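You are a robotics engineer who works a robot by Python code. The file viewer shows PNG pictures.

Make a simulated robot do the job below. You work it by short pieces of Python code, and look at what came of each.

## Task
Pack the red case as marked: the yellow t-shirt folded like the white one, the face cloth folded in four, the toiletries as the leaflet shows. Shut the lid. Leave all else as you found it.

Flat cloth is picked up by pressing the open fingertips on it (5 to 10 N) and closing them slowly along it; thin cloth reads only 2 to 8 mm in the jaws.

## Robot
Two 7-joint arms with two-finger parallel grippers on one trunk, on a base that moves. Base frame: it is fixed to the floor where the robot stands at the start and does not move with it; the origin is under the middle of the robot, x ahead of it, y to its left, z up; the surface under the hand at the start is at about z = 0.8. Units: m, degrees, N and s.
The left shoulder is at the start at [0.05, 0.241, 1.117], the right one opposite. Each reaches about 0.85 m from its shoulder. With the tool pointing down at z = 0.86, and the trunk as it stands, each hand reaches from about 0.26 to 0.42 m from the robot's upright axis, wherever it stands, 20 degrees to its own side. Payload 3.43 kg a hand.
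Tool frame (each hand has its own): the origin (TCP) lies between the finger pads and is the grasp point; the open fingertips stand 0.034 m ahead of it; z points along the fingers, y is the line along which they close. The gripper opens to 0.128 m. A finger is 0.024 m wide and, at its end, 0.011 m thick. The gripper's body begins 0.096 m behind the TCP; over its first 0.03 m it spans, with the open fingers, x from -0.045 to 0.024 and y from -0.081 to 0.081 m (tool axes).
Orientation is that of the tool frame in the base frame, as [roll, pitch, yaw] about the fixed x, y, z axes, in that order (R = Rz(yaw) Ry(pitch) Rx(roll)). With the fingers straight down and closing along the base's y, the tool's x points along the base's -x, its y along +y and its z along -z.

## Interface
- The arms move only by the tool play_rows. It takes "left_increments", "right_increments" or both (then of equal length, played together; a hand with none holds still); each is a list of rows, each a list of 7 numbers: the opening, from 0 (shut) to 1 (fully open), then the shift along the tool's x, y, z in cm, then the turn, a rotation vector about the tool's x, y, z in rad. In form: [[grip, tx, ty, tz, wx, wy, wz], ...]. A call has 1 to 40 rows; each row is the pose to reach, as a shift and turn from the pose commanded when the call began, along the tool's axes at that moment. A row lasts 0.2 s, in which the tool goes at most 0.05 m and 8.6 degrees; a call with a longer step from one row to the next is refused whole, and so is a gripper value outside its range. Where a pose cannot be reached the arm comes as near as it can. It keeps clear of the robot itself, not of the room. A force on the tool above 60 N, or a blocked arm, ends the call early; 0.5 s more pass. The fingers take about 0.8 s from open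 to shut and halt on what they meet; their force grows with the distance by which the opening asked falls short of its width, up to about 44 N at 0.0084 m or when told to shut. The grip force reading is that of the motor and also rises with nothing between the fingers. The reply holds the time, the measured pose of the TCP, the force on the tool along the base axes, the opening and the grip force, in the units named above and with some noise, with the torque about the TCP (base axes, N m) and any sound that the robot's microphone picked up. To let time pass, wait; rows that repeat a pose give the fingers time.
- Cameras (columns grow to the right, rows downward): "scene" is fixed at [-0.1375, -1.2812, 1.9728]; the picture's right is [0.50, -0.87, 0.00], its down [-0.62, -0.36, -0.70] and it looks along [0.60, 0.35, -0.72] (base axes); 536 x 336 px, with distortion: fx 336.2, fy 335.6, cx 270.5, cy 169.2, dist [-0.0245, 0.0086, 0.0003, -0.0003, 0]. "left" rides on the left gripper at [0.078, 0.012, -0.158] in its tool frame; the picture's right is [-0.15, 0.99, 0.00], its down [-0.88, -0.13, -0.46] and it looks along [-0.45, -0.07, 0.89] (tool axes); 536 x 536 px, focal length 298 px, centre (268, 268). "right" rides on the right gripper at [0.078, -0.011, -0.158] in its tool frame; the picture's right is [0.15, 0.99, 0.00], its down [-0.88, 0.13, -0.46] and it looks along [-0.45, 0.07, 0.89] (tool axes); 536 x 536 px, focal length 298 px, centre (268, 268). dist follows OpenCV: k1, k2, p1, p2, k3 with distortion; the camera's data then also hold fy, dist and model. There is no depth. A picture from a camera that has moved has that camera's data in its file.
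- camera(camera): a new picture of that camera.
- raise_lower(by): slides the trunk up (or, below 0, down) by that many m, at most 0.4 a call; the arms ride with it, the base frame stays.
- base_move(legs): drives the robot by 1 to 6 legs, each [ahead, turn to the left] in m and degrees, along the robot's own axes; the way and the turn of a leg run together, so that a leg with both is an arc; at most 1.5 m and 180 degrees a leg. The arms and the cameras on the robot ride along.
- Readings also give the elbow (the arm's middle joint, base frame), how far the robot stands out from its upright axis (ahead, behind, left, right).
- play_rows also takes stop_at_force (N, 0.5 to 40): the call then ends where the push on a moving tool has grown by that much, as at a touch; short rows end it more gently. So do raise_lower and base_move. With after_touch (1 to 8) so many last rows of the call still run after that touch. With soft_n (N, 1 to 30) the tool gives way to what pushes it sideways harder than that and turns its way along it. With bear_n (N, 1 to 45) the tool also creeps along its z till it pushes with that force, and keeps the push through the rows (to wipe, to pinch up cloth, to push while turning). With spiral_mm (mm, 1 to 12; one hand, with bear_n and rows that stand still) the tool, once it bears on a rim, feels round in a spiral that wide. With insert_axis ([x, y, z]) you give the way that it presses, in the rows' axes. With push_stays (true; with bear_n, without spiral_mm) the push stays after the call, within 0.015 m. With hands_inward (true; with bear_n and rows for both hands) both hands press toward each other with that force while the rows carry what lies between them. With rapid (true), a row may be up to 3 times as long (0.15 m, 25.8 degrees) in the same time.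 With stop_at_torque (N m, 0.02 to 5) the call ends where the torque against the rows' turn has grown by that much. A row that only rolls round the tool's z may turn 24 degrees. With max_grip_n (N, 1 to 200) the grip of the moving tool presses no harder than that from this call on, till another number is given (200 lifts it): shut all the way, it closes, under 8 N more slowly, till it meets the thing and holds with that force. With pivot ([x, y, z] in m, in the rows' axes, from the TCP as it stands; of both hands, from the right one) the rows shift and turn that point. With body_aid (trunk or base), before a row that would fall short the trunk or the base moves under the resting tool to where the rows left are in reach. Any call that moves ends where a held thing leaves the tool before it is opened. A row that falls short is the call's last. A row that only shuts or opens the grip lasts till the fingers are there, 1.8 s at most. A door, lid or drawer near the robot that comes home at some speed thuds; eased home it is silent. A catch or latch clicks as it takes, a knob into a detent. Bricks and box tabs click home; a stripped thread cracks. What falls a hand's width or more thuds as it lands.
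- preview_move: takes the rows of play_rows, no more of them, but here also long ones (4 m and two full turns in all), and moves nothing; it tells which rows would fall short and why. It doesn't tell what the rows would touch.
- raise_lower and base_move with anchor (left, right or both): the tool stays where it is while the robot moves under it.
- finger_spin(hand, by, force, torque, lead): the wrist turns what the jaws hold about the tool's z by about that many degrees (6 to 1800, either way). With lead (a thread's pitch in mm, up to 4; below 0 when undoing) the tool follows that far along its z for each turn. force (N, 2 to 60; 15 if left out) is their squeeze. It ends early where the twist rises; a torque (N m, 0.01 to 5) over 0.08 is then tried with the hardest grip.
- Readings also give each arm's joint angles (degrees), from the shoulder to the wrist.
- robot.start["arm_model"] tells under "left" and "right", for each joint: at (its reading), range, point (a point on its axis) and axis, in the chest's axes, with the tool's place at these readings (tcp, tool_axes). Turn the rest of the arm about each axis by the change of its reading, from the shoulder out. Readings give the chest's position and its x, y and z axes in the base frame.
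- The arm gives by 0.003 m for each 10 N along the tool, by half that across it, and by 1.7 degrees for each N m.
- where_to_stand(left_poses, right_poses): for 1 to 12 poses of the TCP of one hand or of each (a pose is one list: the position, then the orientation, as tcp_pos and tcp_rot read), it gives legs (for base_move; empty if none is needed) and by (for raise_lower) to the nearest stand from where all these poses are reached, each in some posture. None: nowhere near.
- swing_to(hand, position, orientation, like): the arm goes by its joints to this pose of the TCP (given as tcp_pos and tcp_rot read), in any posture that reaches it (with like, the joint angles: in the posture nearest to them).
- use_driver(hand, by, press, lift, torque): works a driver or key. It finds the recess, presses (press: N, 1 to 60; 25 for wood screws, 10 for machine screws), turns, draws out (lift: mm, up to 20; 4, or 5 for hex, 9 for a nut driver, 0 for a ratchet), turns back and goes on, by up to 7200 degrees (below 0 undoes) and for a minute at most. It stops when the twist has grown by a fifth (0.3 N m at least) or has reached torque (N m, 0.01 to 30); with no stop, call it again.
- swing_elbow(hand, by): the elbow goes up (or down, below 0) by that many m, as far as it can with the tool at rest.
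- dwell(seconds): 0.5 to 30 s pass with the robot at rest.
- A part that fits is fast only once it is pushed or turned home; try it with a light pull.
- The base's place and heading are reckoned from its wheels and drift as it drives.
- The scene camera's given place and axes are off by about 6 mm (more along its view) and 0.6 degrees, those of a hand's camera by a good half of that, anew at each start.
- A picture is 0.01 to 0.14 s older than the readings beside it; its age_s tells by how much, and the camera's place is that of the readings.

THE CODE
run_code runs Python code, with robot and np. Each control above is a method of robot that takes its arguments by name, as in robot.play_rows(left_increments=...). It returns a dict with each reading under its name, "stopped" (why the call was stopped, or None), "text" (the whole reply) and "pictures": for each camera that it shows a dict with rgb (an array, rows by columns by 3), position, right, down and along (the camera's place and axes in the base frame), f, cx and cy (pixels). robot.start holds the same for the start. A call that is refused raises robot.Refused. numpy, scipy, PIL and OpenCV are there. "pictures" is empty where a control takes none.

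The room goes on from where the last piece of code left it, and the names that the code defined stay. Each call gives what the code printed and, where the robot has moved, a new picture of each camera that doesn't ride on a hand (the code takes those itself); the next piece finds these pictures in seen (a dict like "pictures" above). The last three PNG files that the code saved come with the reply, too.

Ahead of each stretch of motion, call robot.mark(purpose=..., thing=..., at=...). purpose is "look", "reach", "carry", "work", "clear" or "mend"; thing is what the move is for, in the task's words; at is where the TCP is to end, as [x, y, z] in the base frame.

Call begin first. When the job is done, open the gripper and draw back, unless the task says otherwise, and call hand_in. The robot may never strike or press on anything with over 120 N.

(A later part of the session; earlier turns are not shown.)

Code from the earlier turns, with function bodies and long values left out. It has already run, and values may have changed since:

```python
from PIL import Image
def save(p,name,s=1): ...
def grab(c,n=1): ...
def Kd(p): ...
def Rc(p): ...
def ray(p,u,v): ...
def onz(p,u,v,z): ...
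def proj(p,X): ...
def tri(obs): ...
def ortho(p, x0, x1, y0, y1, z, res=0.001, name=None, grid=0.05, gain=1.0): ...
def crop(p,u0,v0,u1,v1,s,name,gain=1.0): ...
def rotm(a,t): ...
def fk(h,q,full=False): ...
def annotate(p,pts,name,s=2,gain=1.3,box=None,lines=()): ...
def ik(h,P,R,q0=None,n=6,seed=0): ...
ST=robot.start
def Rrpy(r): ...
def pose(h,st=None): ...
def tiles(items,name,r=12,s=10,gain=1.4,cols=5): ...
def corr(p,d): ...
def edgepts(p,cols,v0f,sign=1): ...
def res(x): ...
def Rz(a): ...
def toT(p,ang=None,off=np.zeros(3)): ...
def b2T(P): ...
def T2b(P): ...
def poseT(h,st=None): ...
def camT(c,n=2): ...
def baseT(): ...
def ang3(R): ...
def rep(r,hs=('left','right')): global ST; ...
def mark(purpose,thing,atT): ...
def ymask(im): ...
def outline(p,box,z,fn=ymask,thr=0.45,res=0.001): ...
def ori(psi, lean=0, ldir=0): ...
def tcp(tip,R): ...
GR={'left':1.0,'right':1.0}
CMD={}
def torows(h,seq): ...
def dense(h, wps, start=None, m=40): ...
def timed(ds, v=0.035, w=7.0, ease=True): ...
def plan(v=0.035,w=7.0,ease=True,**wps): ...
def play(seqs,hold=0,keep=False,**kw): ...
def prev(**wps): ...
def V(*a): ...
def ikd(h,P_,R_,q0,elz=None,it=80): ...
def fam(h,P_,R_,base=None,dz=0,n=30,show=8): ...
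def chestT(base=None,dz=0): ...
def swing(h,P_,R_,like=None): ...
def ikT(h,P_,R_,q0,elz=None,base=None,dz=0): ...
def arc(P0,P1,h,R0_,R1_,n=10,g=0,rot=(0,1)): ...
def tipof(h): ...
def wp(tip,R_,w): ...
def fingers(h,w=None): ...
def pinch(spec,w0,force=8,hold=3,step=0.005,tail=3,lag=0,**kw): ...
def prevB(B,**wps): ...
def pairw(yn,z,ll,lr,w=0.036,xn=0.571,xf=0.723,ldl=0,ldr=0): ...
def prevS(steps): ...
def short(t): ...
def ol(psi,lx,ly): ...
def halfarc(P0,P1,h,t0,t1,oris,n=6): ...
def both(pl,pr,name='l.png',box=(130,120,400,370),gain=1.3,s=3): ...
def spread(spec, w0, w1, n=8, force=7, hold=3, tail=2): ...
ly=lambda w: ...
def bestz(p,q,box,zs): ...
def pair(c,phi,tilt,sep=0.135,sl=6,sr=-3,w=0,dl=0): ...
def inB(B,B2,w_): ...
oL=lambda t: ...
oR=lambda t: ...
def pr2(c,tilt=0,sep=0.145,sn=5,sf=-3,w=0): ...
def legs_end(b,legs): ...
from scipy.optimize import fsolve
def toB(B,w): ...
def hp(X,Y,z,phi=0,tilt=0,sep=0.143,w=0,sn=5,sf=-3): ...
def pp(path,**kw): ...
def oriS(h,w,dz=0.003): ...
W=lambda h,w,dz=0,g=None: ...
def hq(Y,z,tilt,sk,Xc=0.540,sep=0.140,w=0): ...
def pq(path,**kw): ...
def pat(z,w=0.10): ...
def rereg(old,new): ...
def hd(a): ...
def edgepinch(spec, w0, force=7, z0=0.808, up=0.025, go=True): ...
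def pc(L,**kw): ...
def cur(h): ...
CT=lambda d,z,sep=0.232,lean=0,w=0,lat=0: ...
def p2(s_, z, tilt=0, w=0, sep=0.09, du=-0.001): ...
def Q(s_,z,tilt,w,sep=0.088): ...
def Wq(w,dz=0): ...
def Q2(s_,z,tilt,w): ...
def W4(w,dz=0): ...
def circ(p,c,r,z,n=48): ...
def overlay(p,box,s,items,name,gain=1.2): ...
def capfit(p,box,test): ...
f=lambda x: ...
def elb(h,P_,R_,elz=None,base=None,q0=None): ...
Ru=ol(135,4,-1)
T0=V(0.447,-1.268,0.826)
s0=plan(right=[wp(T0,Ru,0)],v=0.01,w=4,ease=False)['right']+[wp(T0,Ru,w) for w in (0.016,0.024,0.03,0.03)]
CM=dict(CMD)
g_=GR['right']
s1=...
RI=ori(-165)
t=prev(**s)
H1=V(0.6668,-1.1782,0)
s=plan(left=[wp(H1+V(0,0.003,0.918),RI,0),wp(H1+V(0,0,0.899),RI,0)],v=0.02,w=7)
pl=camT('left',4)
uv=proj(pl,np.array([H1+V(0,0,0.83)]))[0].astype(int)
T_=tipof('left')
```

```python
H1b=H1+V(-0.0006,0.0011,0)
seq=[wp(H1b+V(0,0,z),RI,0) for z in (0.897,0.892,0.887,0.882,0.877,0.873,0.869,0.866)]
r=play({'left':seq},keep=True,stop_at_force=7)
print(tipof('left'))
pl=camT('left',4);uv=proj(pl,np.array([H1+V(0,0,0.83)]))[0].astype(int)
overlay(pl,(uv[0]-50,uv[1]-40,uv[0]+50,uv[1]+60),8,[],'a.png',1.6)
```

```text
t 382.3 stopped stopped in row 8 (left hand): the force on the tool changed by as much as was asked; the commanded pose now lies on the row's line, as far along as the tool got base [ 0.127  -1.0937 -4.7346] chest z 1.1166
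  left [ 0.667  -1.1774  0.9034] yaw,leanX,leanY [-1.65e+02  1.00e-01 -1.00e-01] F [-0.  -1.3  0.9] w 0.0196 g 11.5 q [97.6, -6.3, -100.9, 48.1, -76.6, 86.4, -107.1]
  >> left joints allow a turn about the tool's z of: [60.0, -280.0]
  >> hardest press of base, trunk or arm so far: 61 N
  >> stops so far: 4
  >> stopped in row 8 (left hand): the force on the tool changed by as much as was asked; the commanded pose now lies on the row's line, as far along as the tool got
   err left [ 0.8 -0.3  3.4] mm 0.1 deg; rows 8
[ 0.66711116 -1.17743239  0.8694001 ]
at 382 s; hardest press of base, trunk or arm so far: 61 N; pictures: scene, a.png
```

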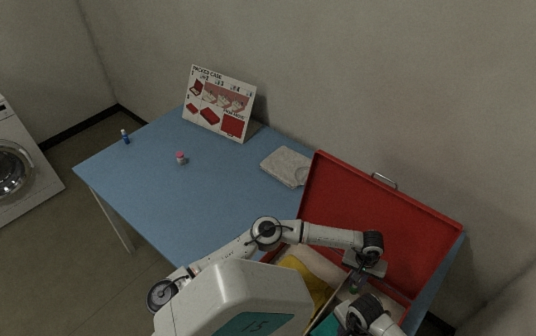

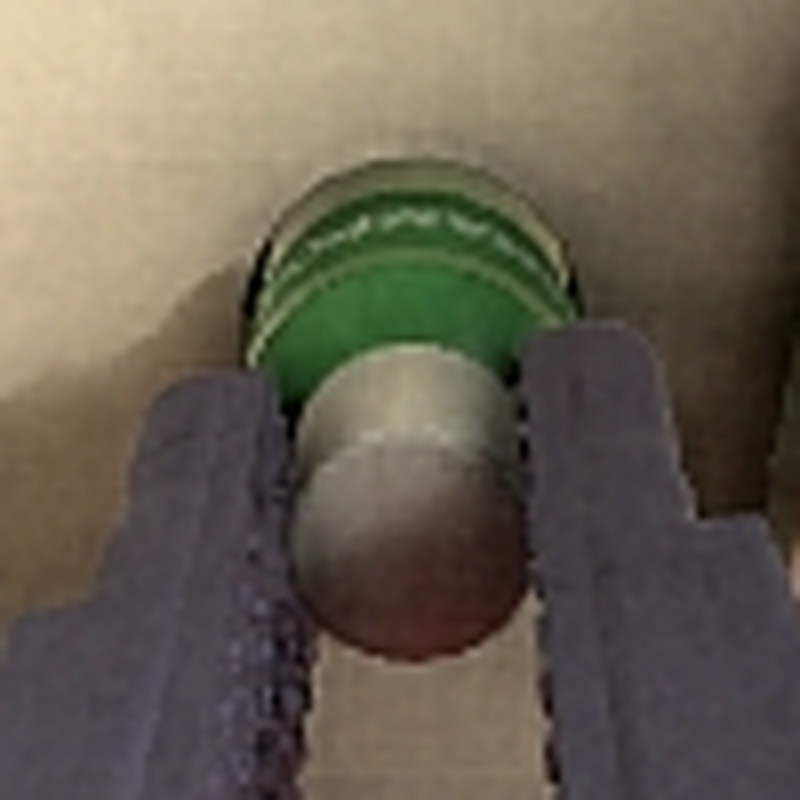

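```python
mark('clear','green bottle',V(0.68,-0.98,0.99))
T_=V(0.667,-1.1774,0.8697)
B4=(0.125,-0.19,18);PK=V(0.697,-0.200,0);BL=V(0.603,0.130,0)
b=baseT()
l=toB(B4,wp(BL-hd(18)*0.02+V(0,0,0.955),ori(-162,15,18),0.04));r_=toB(B4,wp(PK-hd(18)*0.02+V(0,0,0.945),ori(198,15,18),0.062))
s0=[wp(T_,RI,w) for w in (0.03,0.036,0.036)]
CMD['left']=s0[-1][:2];GR['left']=s0[-1][2];P0r=cur('right')
s1=plan(left=[wp(T_+V(0,0,0.04),RI,0.036),wp(V(0.67,-1.12,0.945),ori(-172,6,0),0.04),l],right=[wp(V(0.47,-1.265,0.95),ori(162,1,0),0.05),wp(V(0.53,-1.285,0.95),ori(167,6,0),0.055),r_],v=0.035,w=7)
CMD.pop('left')
s={'left':s0+s1['left'],'right':[(P0r[0],P0r[1],GR['right'])]*3+s1['right']}
t=prev(**s);print(len(s['left']),t[:300]);print([elb('right',x[0],x[1],1.2)[0][1] for x in s['right'][::2]])
if t.startswith('every'):
    r=play(s,keep=True);print('elbow T',b2T(ST['right_elbow']))
    pr=camT('right',4);pl=camT('left',4);im=np.hstack([pl['rgb'],pr['rgb']]);Image.fromarray(im.astype(np.uint8)).resize((1608,804),Image.LANCZOS).save('a.png')
```

```text
12 every row is in reach
[np.float64(-1.548), np.float64(-1.548), np.float64(-1.548), np.float64(-1.551), np.float64(-1.549), np.float64(-1.547)]
t 385.3 stopped None base [ 0.127  -1.0937 -4.7346] chest z 1.1178
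  left [ 0.6614 -0.9808  0.9883] yaw,leanX,leanY [175.3  14.9  -0.9] F [ 0.2 -1.9 -2.1] w 0.0395 g 0.1 q [110.8, 35.0, -100.0, 96.2, -86.1, 83.1, -119.7]
  right [ 0.6225 -1.322   0.9784] yaw,leanX,leanY [175.1  14.9  -1.2] F [-0.9 -1.  -0.1] w 0.0619 g 0.0 q [111.3, 41.6, -101.7, 101.1, -86.7, 81.8, -120.9]
  >> left joints allow a turn about the tool's z of: [50.0, -290.0]
  >> right joints allow a turn about the tool's z of: [290.0, -50.0]
  >> hardest press of base, trunk or arm so far: 61 N
  >> stops so far: 4
   err left [-1.4  0.1  0.5] mm 0.3 deg; rows 12
   err right [ 0.5 -0.4  0.6] mm 0.2 deg; rows 12
elbow T [ 0.36676626 -1.54586409  1.203     ]
at 385 s; hardest press of base, trunk or arm so far: 61 N; pictures: scene, a.png
```

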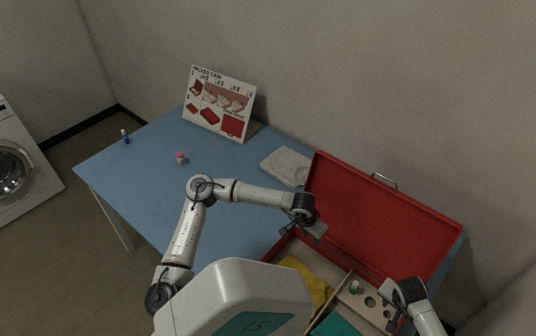

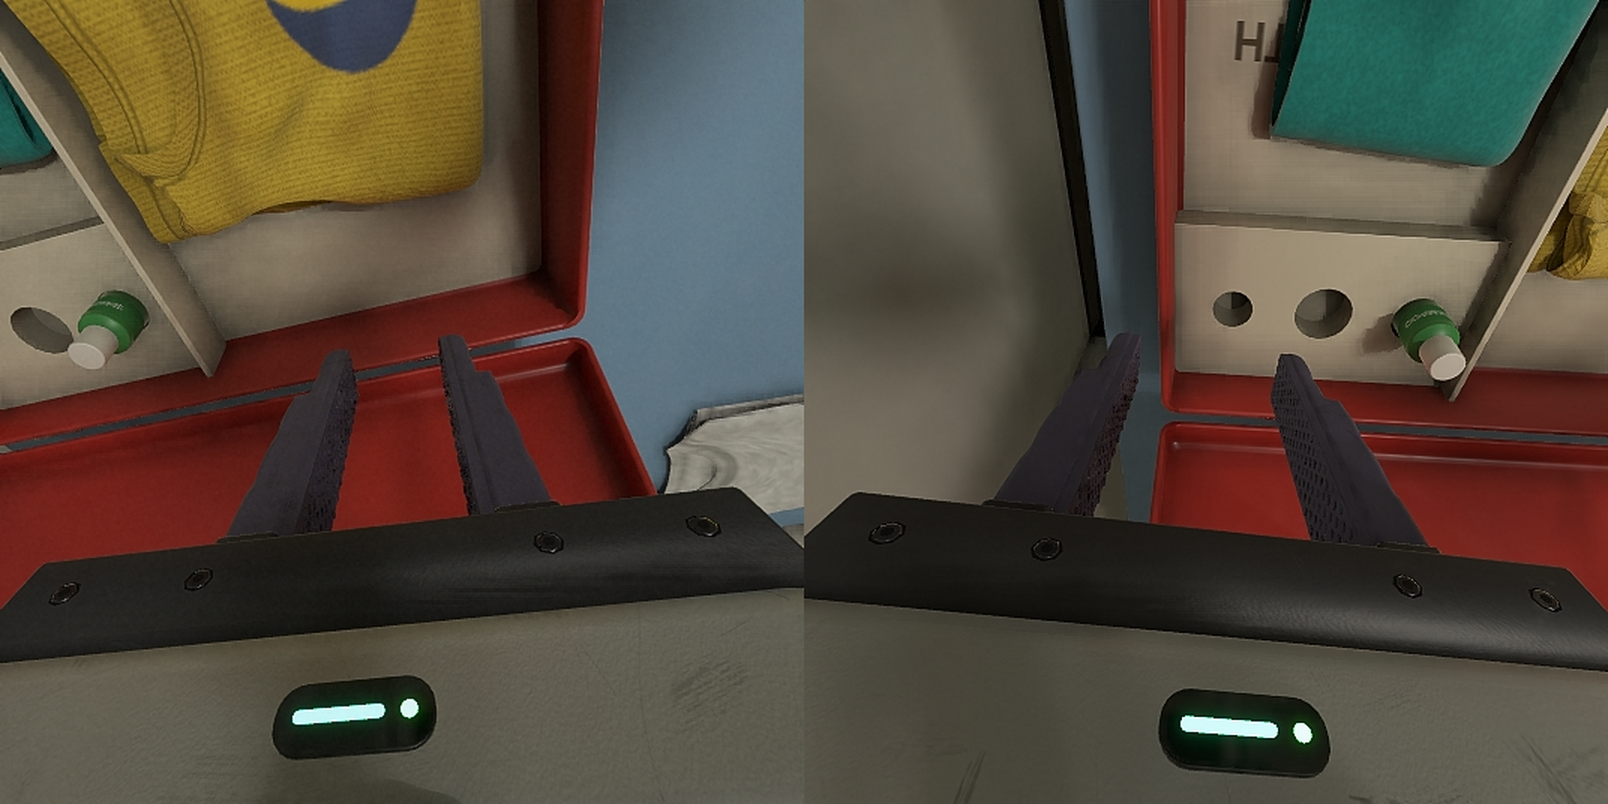

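```python
b=baseT();B4a=(0.112,-0.185,18)
f=lambda x:[[-0.12,10],[0,x[0]-b[2]-10],[x[1],0],[0.14,B4a[2]-x[0]]]
x=fsolve(lambda x:(legs_end(b,f(x))-B4a)[:2],[85,0.8]);legs=[[float(a),float(c)] for a,c in f(x)];print(legs,[np.round(legs_end(b,legs[:i+1]),3).tolist() for i in range(4)])
mark('reach','pink jar and blue bottle',PK+V(0,0,0.88))
r=robot.base_move(legs=legs);CMD.clear();rep(r,['left','right'])
pl=camT('left',4);pr=camT('right',4);LB1,RP1=pl,pr
im=np.hstack([pl['rgb'],pr['rgb']]);Image.fromarray(im.astype(np.uint8)).resize((2144,1072),Image.LANCZOS).save('a.png')
```

```text
[[-0.12, 10.0], [0.0, 82.88994436235134], [0.8046108916477245, 0.0], [0.14, -70.15534436235134]] [[0.007, -1.094, 5.265], [0.007, -1.094, 88.155], [0.033, -0.29, 88.155], [0.112, -0.185, 18.0]]
t 397.1 stopped None base [ 0.1033 -0.1859 18.9654] chest z 1.1178
  left [0.5519 0.1329 0.9877] yaw,leanX,leanY [-160.9   14.     4.9] F [ 0.6 -2.4 -2. ] w 0.0395 g 0.1 q [110.6, 35.0, -99.9, 95.9, -86.1, 83.0, -119.7]
  right [ 0.6511 -0.1956  0.9781] yaw,leanX,leanY [-161.2   14.2    4.9] F [ 0.5 -0.4 -1.8] w 0.0619 g 0.1 q [111.2, 41.8, -101.6, 101.4, -86.9, 81.8, -120.8]
  >> hardest press of base, trunk or arm so far: 61 N
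  >> stops so far: 4
at 397 s; hardest press of base, trunk or arm so far: 61 N; pictures: scene
```

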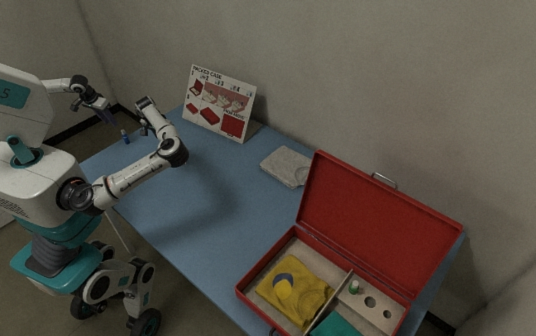

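```python
a=overlay(pl,(200,150,340,290),6,[],None);b_=overlay(pr,(200,150,340,290),6,[],None)
Image.fromarray(np.hstack([a,b_])).save('a.png')
print(pl['position'],pr['position'])
```

```text
[0.43834331 0.10801199 1.11988671] [ 0.54643148 -0.2441752   1.107187  ]
at 397 s; hardest press of base, trunk or arm so far: 61 N; pictures: a.png
```

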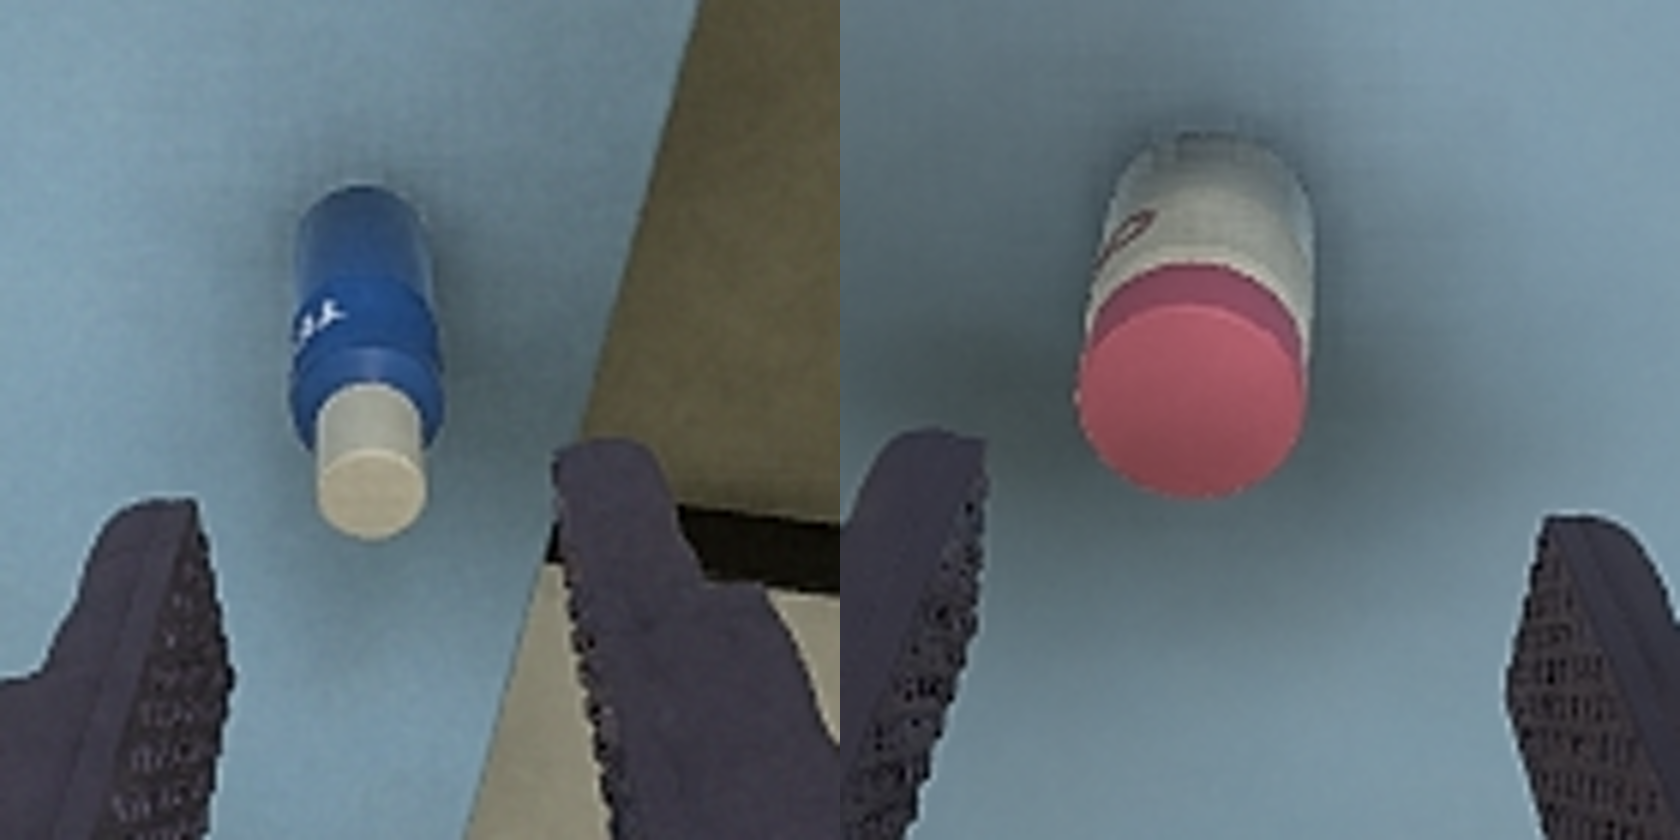

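```python
def cyl(p,rim,top,r_):
    a=onz(p,*rim,0.80);d=a-p['position'];d[2]=0;d/=np.linalg.norm(d);c=a+d*r_
    zs=np.arange(0.83,0.91,0.0002);e_=[np.linalg.norm((onz(p,*top,z)-c)[:2]) for z in zs];i=np.argmin(e_);return c,zs[i],e_[i]
cB,zB,eB=cyl(pl,(259.7,180.2),(261.5,232),0.013);cP,zP,eP=cyl(pr,(260.2,171.3),(258.1,216.3),0.019);print(cB,zB,eB,cP,zP,eP)
a=overlay(pl,(225,165,295,255),10,[(cB,0.013,0.80),(cB,0.013,zB-0.027),(cB,0.0085,zB),(cB,0.0085,zB-0.02)],None);b_=overlay(pr,(225,160,295,250),10,[(cP,0.019,0.80),(cP,0.0185,zP),(cP,0.0185,zP-0.013)],None)
Image.fromarray(np.hstack([a,b_])).save('a.png')
```

```text
[0.59849102 0.14277179 0.8       ] 0.883999999999994 0.00040570175412220713 [ 0.69487932 -0.19388014  0.8       ] 0.8591999999999967 0.0035226697497172067
at 397 s; hardest press of base, trunk or arm so far: 61 N; pictures: a.png
```

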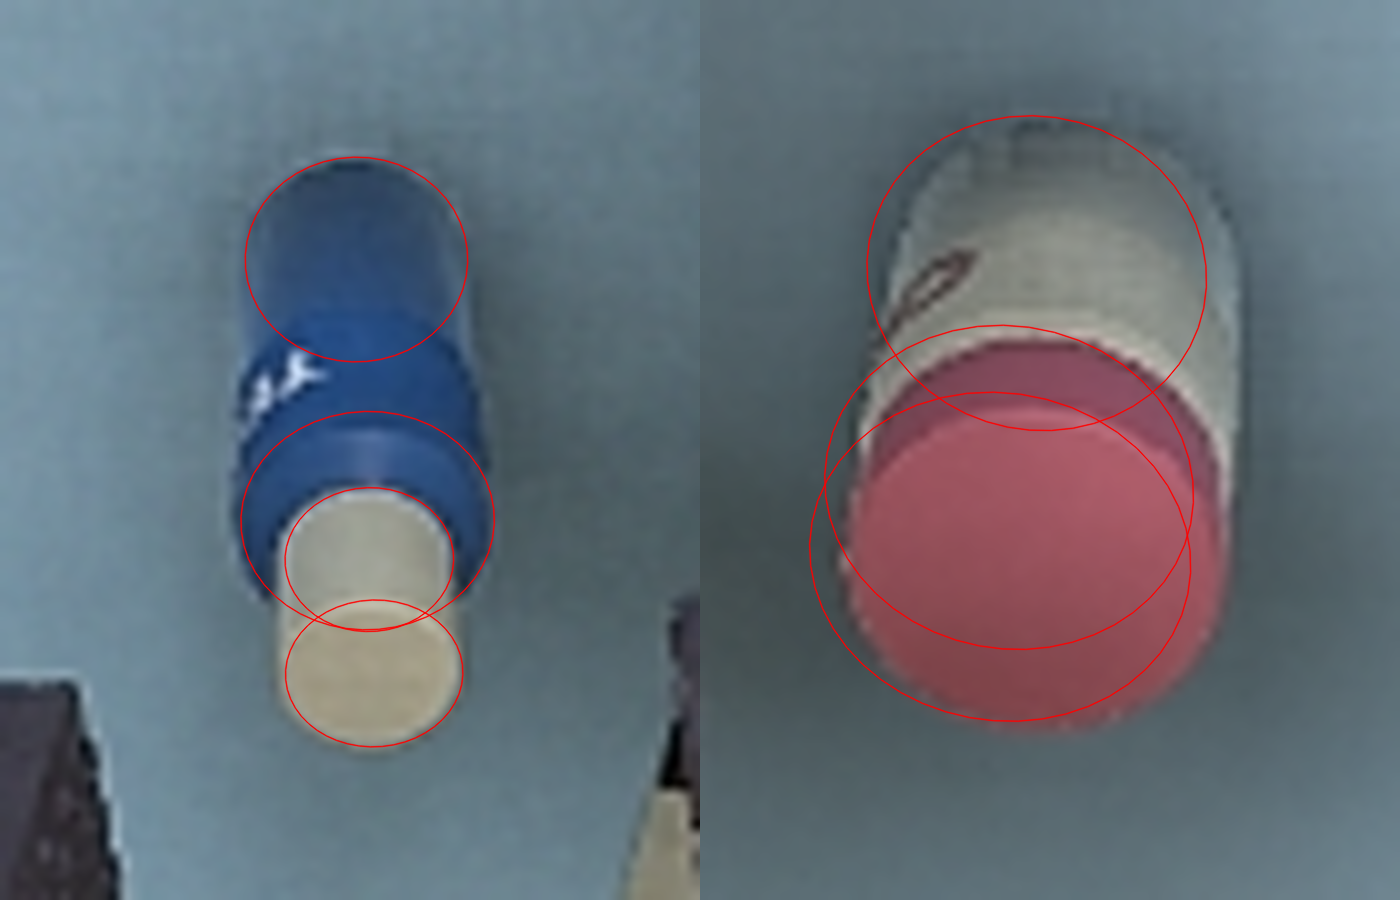

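```python
cP=onz(pr,258.1,216.3,0.8595);cP[2]=0;cB=V(0.5985,0.1425,0);print(cP)
hh=19;RBl=ori(hh-180,15,hh);RPk=ori(hh+180,15,hh)
tB=cB+hd(hh)*0.002+V(0,0,0.868);tP=cP+hd(hh)*0.0027+V(0,0,0.840)
s=plan(left=[wp(tB+V(0,0,0.035)-hd(hh)*0.007,RBl,0.04),wp(tB,RBl,0.036)],right=[wp(tP+V(0,0,0.04)-hd(hh)*0.008,RPk,0.06),wp(tP,RPk,0.056)],v=0.022,w=6)
t=prev(**s);print(len(s['left']),t[:300])
if t.startswith('every'):
    r=play(s,keep=True)
    pl=camT('left',3);pr=camT('right',3)
    a=overlay(pl,(200,160,330,290),6,[(cB,0.0087,0.884),(cB,0.013,0.80)],None);b_=overlay(pr,(200,160,330,290),6,[(cP,0.0185,0.8595),(cP,0.019,0.80)],None)
    Image.fromarray(np.hstack([a,b_])).save('a.png')
```

```text
[ 0.6934699  -0.19064452  0.        ]
7 every row is in reach
t 399.0 stopped None base [ 0.1034 -0.1859 18.9654] chest z 1.1178
  left [0.5918 0.14   0.9006] yaw,leanX,leanY [-161.    14.1    4.9] F [ 0.1 -1.7 -0.5] w 0.0357 g 0.1 q [100.7, 30.6, -103.4, 87.9, -93.3, 74.3, -121.9]
  right [ 0.6875 -0.1926  0.8728] yaw,leanX,leanY [-160.9   14.1    4.8] F [ 0.2 -0.2 -0.7] w 0.0556 g 0.1 q [99.2, 39.6, -105.8, 94.7, -96.3, 71.0, -123.2]
  >> left joints allow a turn about the tool's z of: [50.0, -290.0]
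  >> right joints allow a turn about the tool's z of: [300.0, -50.0]
  >> hardest press of base, trunk or arm so far: 61 N
  >> stops so far: 4
   err left [-0.3 -0.3 -0.2] mm 0.1 deg; rows 7
   err right [-0.2  0.  -0. ] mm 0.1 deg; rows 7
at 399 s; hardest press of base, trunk or arm so far: 61 N; pictures: scene, a.png
```

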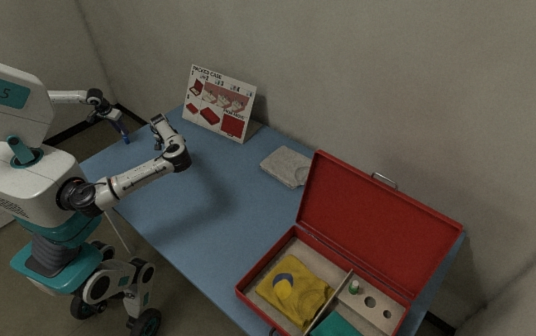

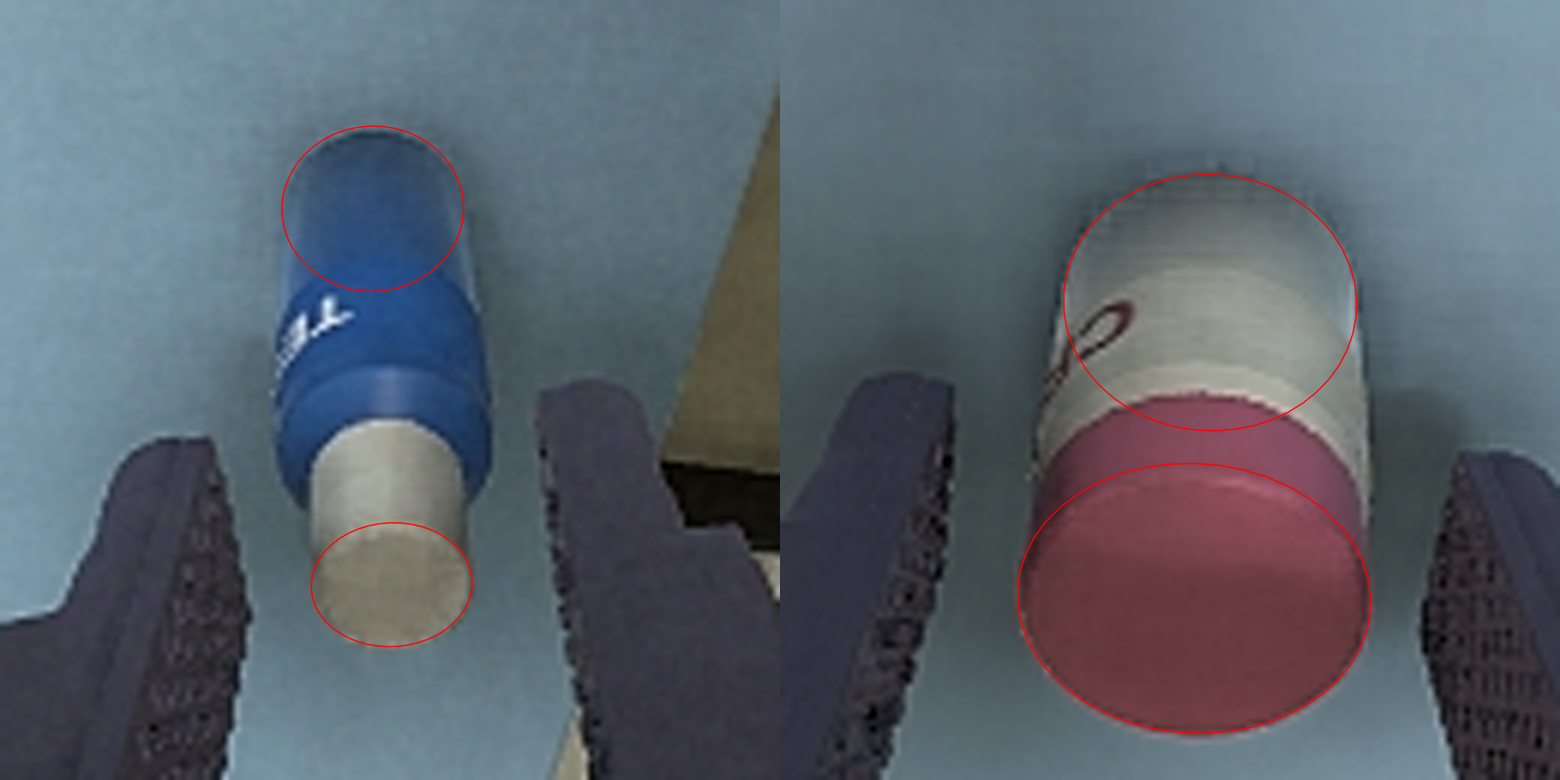

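```python
r=play({'left':[wp(tB,RBl,0)]*2,'right':[wp(tP,RPk,0)]*2},keep=True,max_grip_n=15)
H2=V(0.6665,-1.244,0);H3=V(0.6665,-1.3078,0)
for B in ((0.13,-1.02,-18),(0.13,-1.05,-18),(0.13,-1.05,-12),(0.13,-1.08,-12),(0.13,-1.0,-24),(0.13,-0.96,-26)):
    h_=B[2];o=V(B[0],B[1],0)
    Lp=wp(o+Rz(np.radians(h_))@V(0.52,0.12,0.985),ori(h_-180,15,h_),0)
    R2=[wp(H2+V(0,0,z),ori(h_+180,15,h_),0) for z in (0.96,0.846)]
    L3=[wp(H3+V(0,0,z),ori(h_-10-180,15,h_-10),0) for z in (0.97,0.874)]
    for park in (V(0.47,-1.36,0.97),V(0.42,-1.27,0.97)):
        Rp_=wp(park,ori(h_+180,5,h_),0.05)
        t=short(prevS([(B,Lp,R2[0]),(B,Lp,R2[1]),(B,Lp,R2[0]),(B,Lp,Rp_),(B,L3[0],Rp_),(B,L3[1],Rp_)]))
        print(B,park[:2],t[:150],'elbowY',elb('right',R2[1][0],R2[1][1],1.17,B)[0][1],elb('right',Rp_[0],Rp_[1],1.2,B)[0][1])
```

```text
t 401.3 stopped None base [ 0.1034 -0.1859 18.9654] chest z 1.1178
  left [0.5918 0.14   0.9006] yaw,leanX,leanY [-161.    14.2    4.8] F [ 0.1 -1.6 -0.4] w 0.0164 g 13.3 q [100.7, 30.6, -103.4, 87.9, -93.3, 74.3, -121.9]
  right [ 0.6876 -0.1927  0.8728] yaw,leanX,leanY [-160.9   14.1    4.8] F [ 0.1 -0.1 -0.8] w 0.0343 g 12.2 q [99.2, 39.6, -105.8, 94.8, -96.3, 71.0, -123.2]
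  >> left joints allow a turn about the tool's z of: [50.0, -290.0]
  >> right joints allow a turn about the tool's z of: [300.0, -50.0]
  >> hardest press of base, trunk or arm so far: 61 N
  >> stops so far: 4
   err left [-0.3 -0.3 -0.2] mm 0.0 deg; rows 2
   err right [-0.1 -0.  -0. ] mm 0.1 deg; rows 2
(0.13, -1.02, -18) [ 0.47 -1.36] left hand would fall short: row 5 (row 5: the arm would meet the robot's body; short by 0.006 m and 0.0 degrees elbowY -1.409 -1.542
(0.13, -1.02, -18) [ 0.42 -1.27] left hand would fall short: row 5 (row 5: the arm would meet the robot's body; short by 0.006 m and 0.0 degrees elbowY -1.409 -1.524
(0.13, -1.05, -18) [ 0.47 -1.36] every row is in reach elbowY -1.42 -1.563
(0.13, -1.05, -18) [ 0.42 -1.27] every row is in reach elbowY -1.42 -1.536
(0.13, -1.05, -12) [ 0.47 -1.36] left hand would fall short: row 5, 6 (row 5: the arm would meet the robot's body; short by 0.022 m and 1.0 degrees elbowY -1.444 -1.573
(0.13, -1.05, -12) [ 0.42 -1.27] left hand would fall short: row 5, 6 (row 5: the arm would meet the robot's body; short by 0.022 m and 1.0 degrees elbowY -1.444 -1.545
(0.13, -1.08, -12) [ 0.47 -1.36] every row is in reach elbowY -1.453 -1.592
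(0.13, -1.08, -12) [ 0.42 -1.27] every row is in reach elbowY -1.453 -1.554
(0.13, -1.0, -24) [ 0.47 -1.36] every row is in reach elbowY -1.372 -1.514
(0.13, -1.0, -24) [ 0.42 -1.27] every row is in reach elbowY -1.372 -1.502
(0.13, -0.96, -26) [ 0.47 -1.36] left hand would fall short: row 5, 6 (row 5: the arm would meet the robot's body; short by 0.01 m and 0.0 degrees elbowY -1.343 -1.477
(0.13, -0.96, -26) [ 0.42 -1.27] left hand would fall short: row 5, 6 (row 5: the arm would meet the robot's body; short by 0.01 m and 0.0 degrees elbowY -1.343 -1.472
at 401 s; hardest press of base, trunk or arm so far: 61 N; pictures: scene
```

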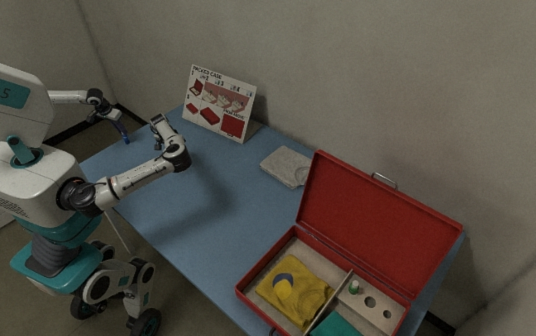

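```python
mark('carry','pink jar and blue bottle',H2+V(0,0,0.88))
b=baseT();o=V(b[0],b[1],0);Rb=Rz(np.radians(b[2]))
s=plan(left=[wp(tB+V(0,0,0.05),RBl,0),wp(o+Rb@V(0.50,0.20,0.98),RBl,0)],right=[wp(tP+V(0,0,0.05),RPk,0),wp(o+Rb@V(0.53,-0.04,0.955),RPk,0)],v=0.03,w=6)
t=prev(**s);print(len(s['left']),t[:300])
B5=(0.128,-1.035,-23)
f=lambda x:[[-0.11,-b[2]-10],[0,x[0]+10],[x[1],0],[0.14,B5[2]-x[0]]]
x=fsolve(lambda x:(legs_end(b,f(x))-B5)[:2],[-85,0.8]);legs=[[float(a),float(c)] for a,c in f(x)];print(legs,[np.round(legs_end(b,legs[:i+1]),3).tolist() for i in range(4)])
if t.startswith('every'):
    r=play(s,keep=True);print(b2T(ST['right_elbow'])-o,ST['stands out'])
```

```text
10 every row is in reach
[[-0.11, -28.9654], [0.0, -75.66829681908239], [0.7345371535905809, 0.0], [0.14, 62.668296819082386]] [[-0.005, -0.194, -10.0], [-0.005, -0.194, -85.668], [0.05, -0.927, -85.668], [0.128, -1.035, -23.0]]
t 403.9 stopped None base [ 0.1034 -0.1859 18.9654] chest z 1.117
  left [0.5028 0.1624 1.0134] yaw,leanX,leanY [-161.    14.2    4.8] F [ 0.  -2.3 -2.6] w 0.0164 g 13.2 q [114.7, 44.9, -98.4, 105.1, -83.7, 86.8, -120.5]
  right [ 0.6099 -0.0544  0.9878] yaw,leanX,leanY [-160.9   14.1    4.8] F [ 0.3 -0.9 -1. ] w 0.0343 g 11.9 q [110.2, 17.2, -98.9, 87.6, -84.5, 82.9, -110.5]
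  >> left joints allow a turn about the tool's z of: [50.0, -290.0]
  >> right joints allow a turn about the tool's z of: [300.0, -60.0]
  >> hardest press of base, trunk or arm so far: 61 N
  >> stops so far: 4
   err left [-0.1 -0.5  0.6] mm 0.0 deg; rows 10
   err right [ 0.6 -0.1 -0. ] mm 0.1 deg; rows 10
[ 0.41728565 -0.18676427  1.219     ] [0.54, 0.28, 0.51, 0.38]
at 404 s; hardest press of base, trunk or arm so far: 61 N; pictures: scene
```

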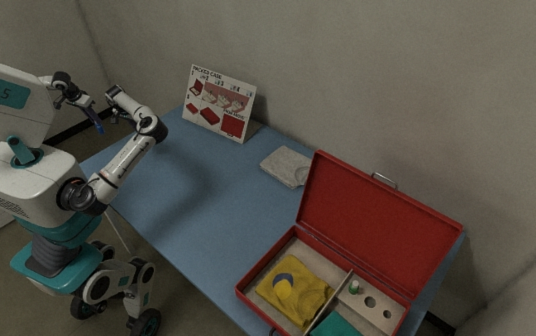

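```python
r=robot.base_move(legs=legs);CMD.clear();rep(r,['left','right']);print('elbow',b2T(ST['right_elbow']))
pl=camT('left',4);pr=camT('right',6);RH1=pr
ortho(pr,0.57,0.75,-1.38,-1.10,0.83,0.0002,'a.png',grid=0.01,gain=1.3)
im=np.hstack([pl['rgb'],pr['rgb']]);Image.fromarray(im.astype(np.uint8)).resize((1608,804),Image.LANCZOS).save('b.png')
```

```text
t 415.5 stopped None base [  0.1302  -1.0336 -23.2346] chest z 1.117
  left [ 0.6579 -1.0417  1.0123] yaw,leanX,leanY [156.9  13.7  -5.8] F [ 0.4 -0.9 -3. ] w 0.0164 g 13.1 q [114.5, 45.0, -98.3, 105.1, -83.9, 86.8, -120.5]
  right [ 0.5914 -1.2744  0.9875] yaw,leanX,leanY [156.8  13.6  -5.8] F [ 0.5 -0.2 -0.4] w 0.0343 g 12.0 q [110.1, 17.2, -98.8, 87.6, -84.6, 83.0, -110.3]
  >> hardest press of base, trunk or arm so far: 61 N
  >> stops so far: 4
elbow [ 0.31186093 -1.45062542  1.218     ]
at 415 s; hardest press of base, trunk or arm so far: 61 N; pictures: scene, a.png, b.png
```

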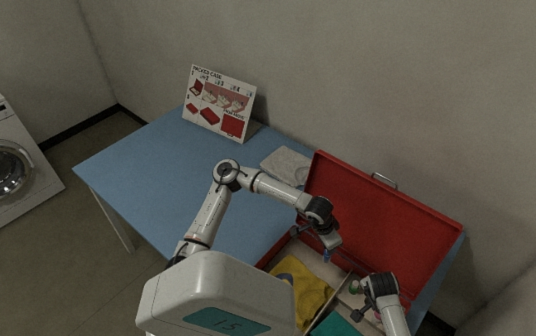

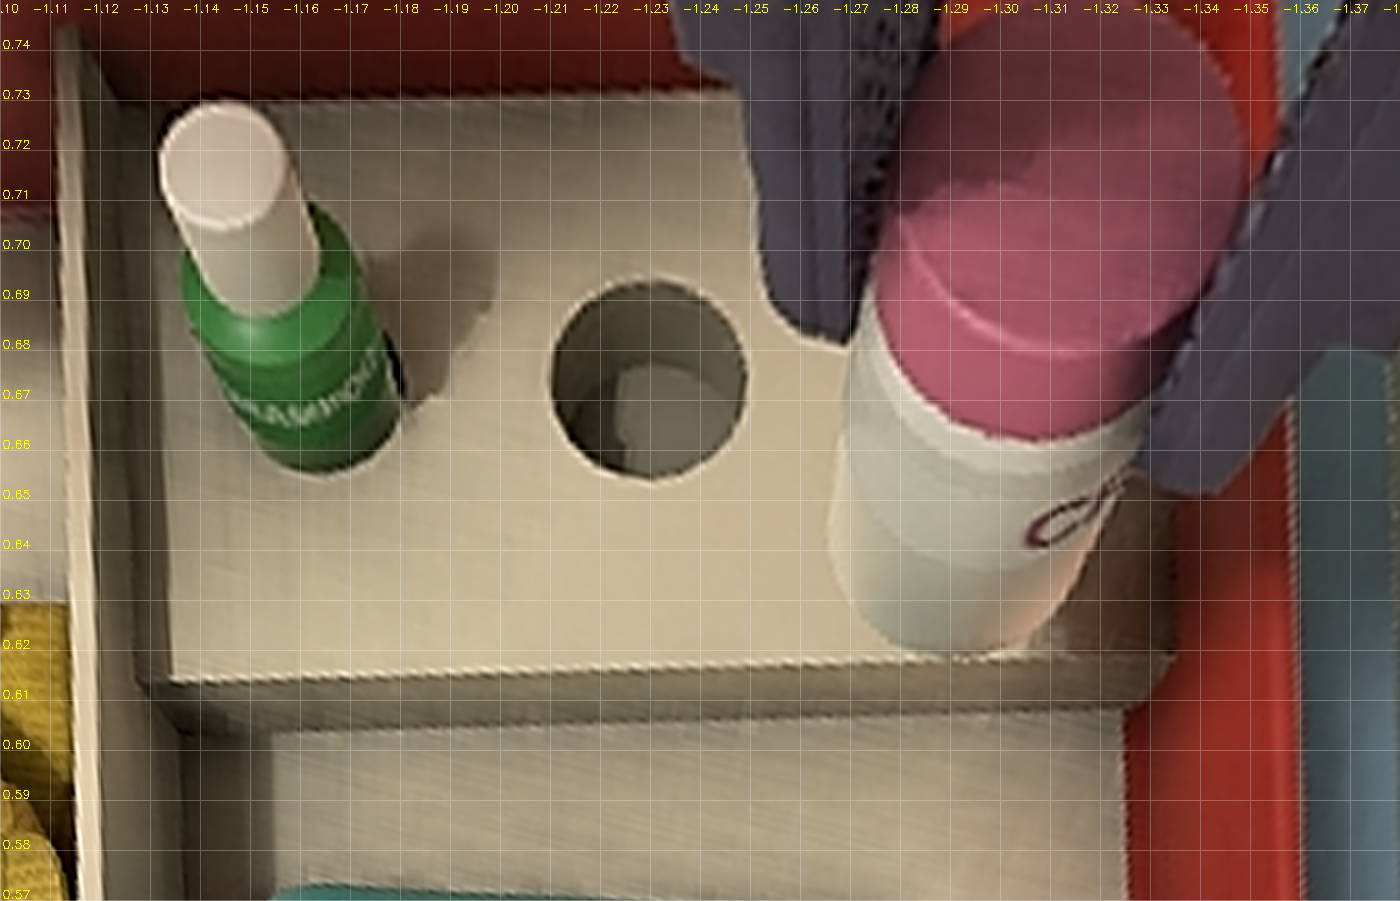

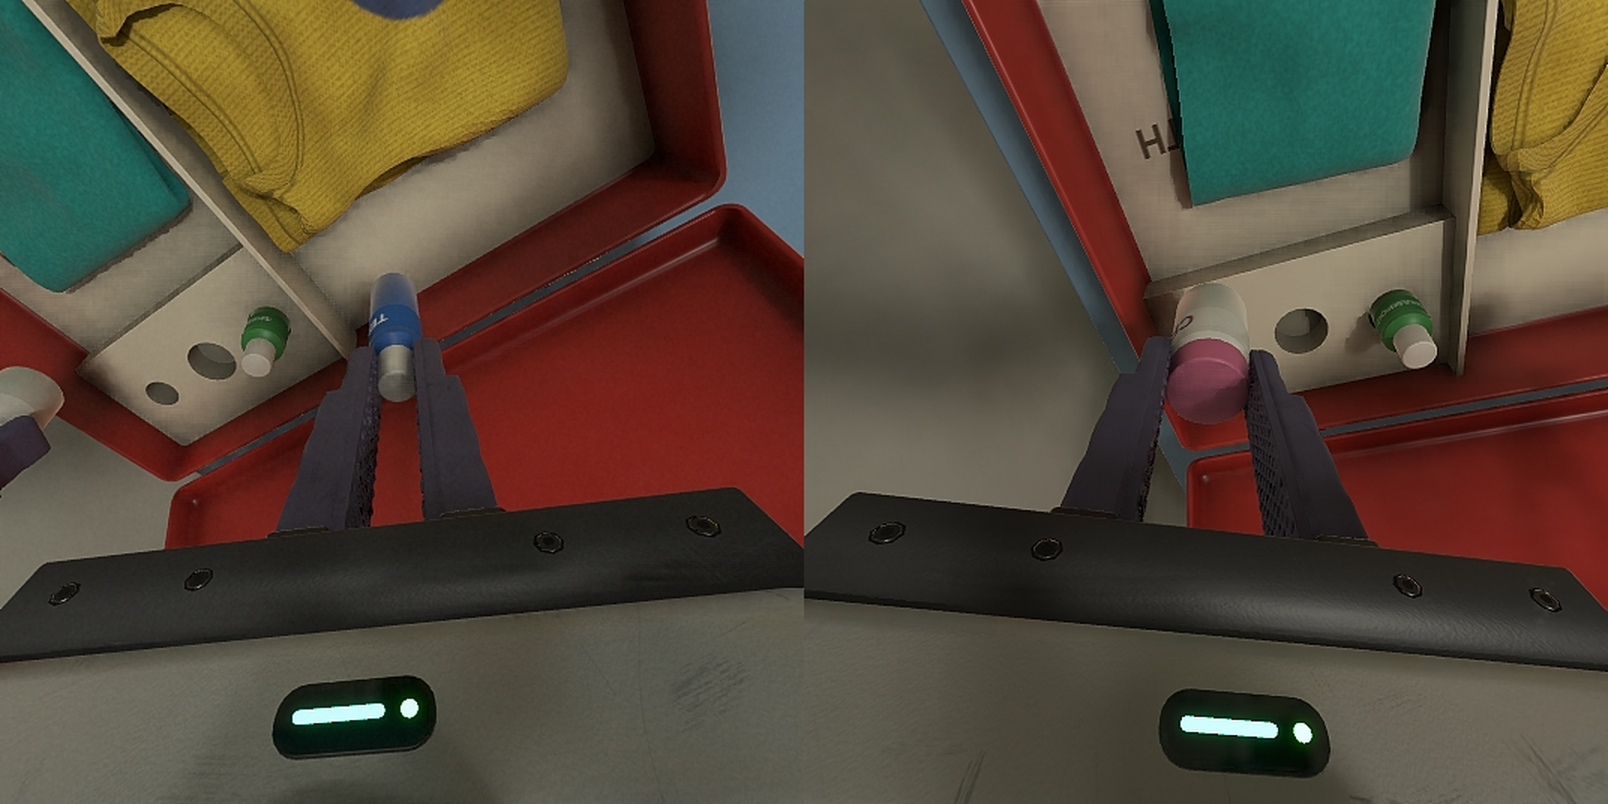

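```python
rereg([(0.674,-1.230),(0.679,-1.430)],[(0.6665,-1.244),(0.6665,-1.444)])
hh=-24.6;RPk=ori(hh+180,15,hh);offP=hd(hh)*0.0027
s=plan(right=[wp(H2+offP+V(-0.012,-0.008,0.925),RPk,0),wp(H2+offP+V(0,0,0.876),RPk,0)],v=0.022,w=6)
t=prev(**s);print(len(s['right']),t[:300])
if t.startswith('every'):
    r=play(s,keep=True)
    pr=camT('right',5);uv=proj(pr,np.array([H2+V(0,0,0.83)]))[0].astype(int);T_=tipof('right');print(T_)
    a=overlay(pr,(uv[0]-45,uv[1]-40,uv[0]+45,uv[1]+60),9,[(H2,0.0199,0.83),(T_-offP,0.019,T_[2]-0.040)],None,1.5);b_=overlay(pr,(uv[0]-45,uv[1]-40,uv[0]+45,uv[1]+60),9,[],None,1.5)
    Image.fromarray(np.hstack([a,b_])).save('a.png')
    pl=camT('left',5);uv=proj(pl,np.array([H2+V(0,0,0.83)]))[0].astype(int);overlay(pl,(uv[0]-50,uv[1]-45,uv[0]+45,uv[1]+45),9,[(H2,0.0199,0.83),(H3,0.014,0.83)],'b.png',1.5)
```

```text
rot -1.432096184164648 res [[-0.0, 0.0], [-0.0, -0.0]] [  0.1277  -1.034  -24.6667]
8 every row is in reach
t 417.3 stopped None base [  0.1278  -1.0341 -24.5667] chest z 1.117
  right [ 0.6608 -1.2412  0.9086] yaw,leanX,leanY [155.3  13.6  -6.1] F [-0.8  0.6  0.3] w 0.0343 g 11.9 q [99.9, 0.4, -102.3, 64.4, -89.4, 76.6, -115.4]
  >> right joints allow a turn about the tool's z of: [290.0, -50.0]
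  >> hardest press of base, trunk or arm so far: 61 N
  >> stops so far: 4
   err right [-0.1  0.2 -0.2] mm 0.1 deg; rows 8
[ 0.668857   -1.24485747  0.87575857]
at 417 s; hardest press of base, trunk or arm so far: 61 N; pictures: scene, a.png, b.png
```

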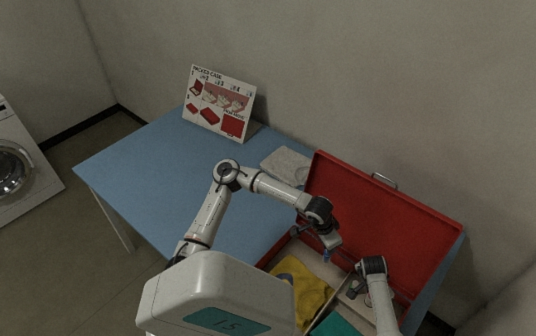

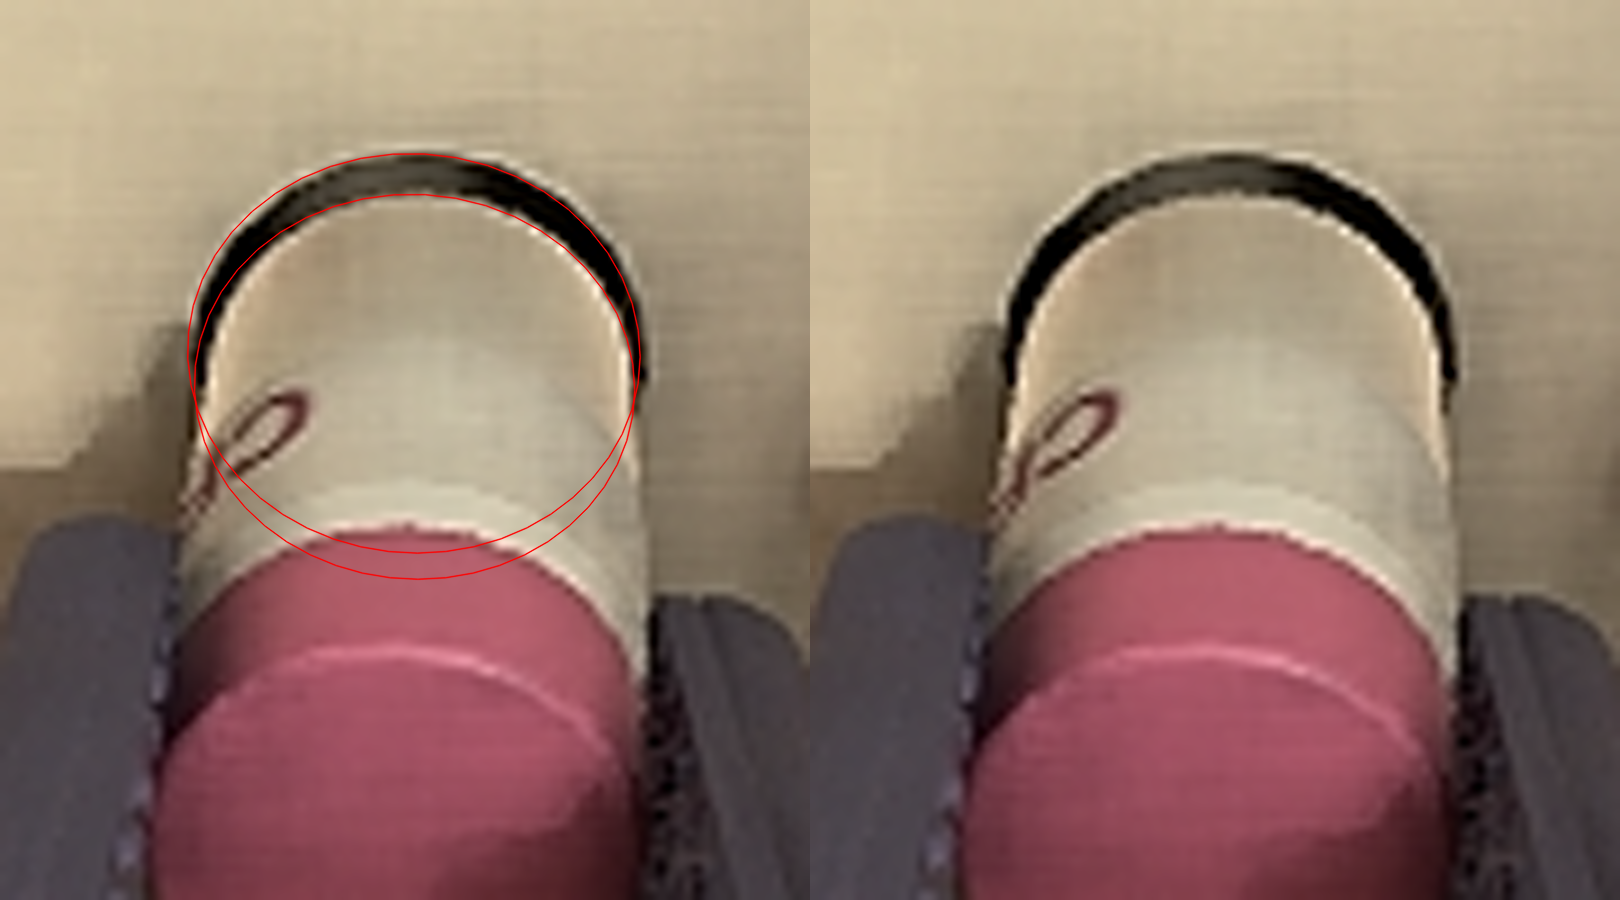

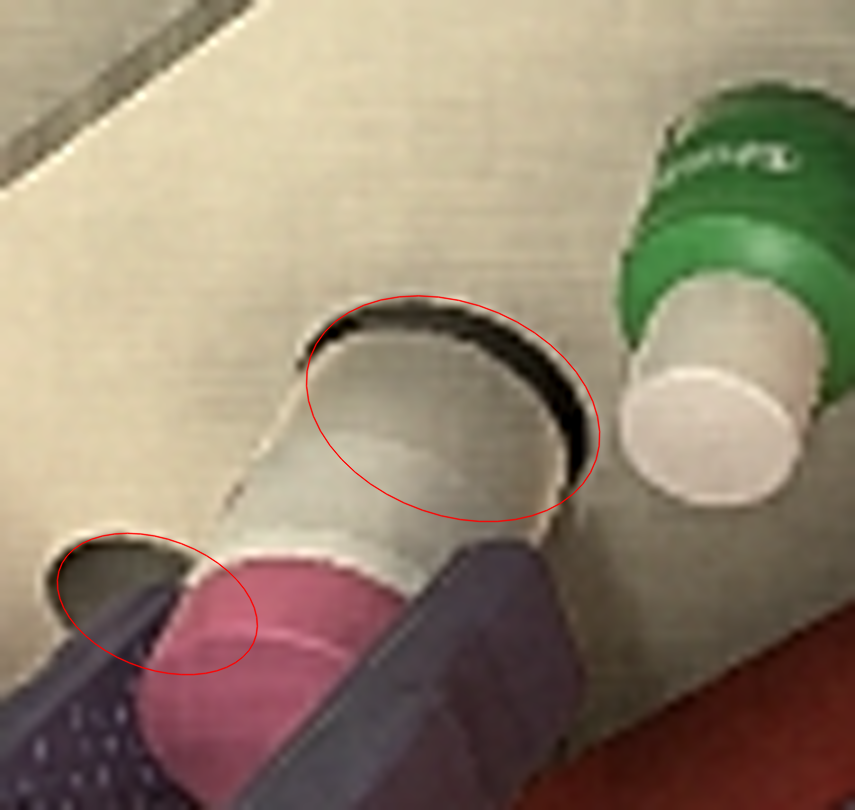

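```python
seq=[wp(H2+offP+V(0,0,z),RPk,0) for z in (0.871,0.866,0.861,0.856,0.851,0.847,0.843)]
r=play({'right':seq},keep=True,stop_at_force=7)
print(tipof('right'))
pr=camT('right',3);uv=proj(pr,np.array([H2+V(0,0,0.83)]))[0].astype(int)
overlay(pr,(uv[0]-60,uv[1]-40,uv[0]+100,uv[1]+60),6,[],'a.png',1.5)
```

```text
t 419.1 stopped None base [  0.1278  -1.0341 -24.5667] chest z 1.1171
  right [ 0.6611 -1.2411  0.8783] yaw,leanX,leanY [155.3  13.8  -6.2] F [-1.7 -1.3  3.6] w 0.0343 g 12.3 q [97.1, 0.1, -104.0, 64.4, -91.4, 73.9, -114.4]
  >> right joints allow a turn about the tool's z of: [280.0, -50.0]
  >> hardest press of base, trunk or arm so far: 61 N
  >> stops so far: 4
   err right [0.2 0.4 2.5] mm 0.2 deg; rows 7
[ 0.66924757 -1.2447713   0.84548949]
at 419 s; hardest press of base, trunk or arm so far: 61 N; pictures: scene, a.png
```

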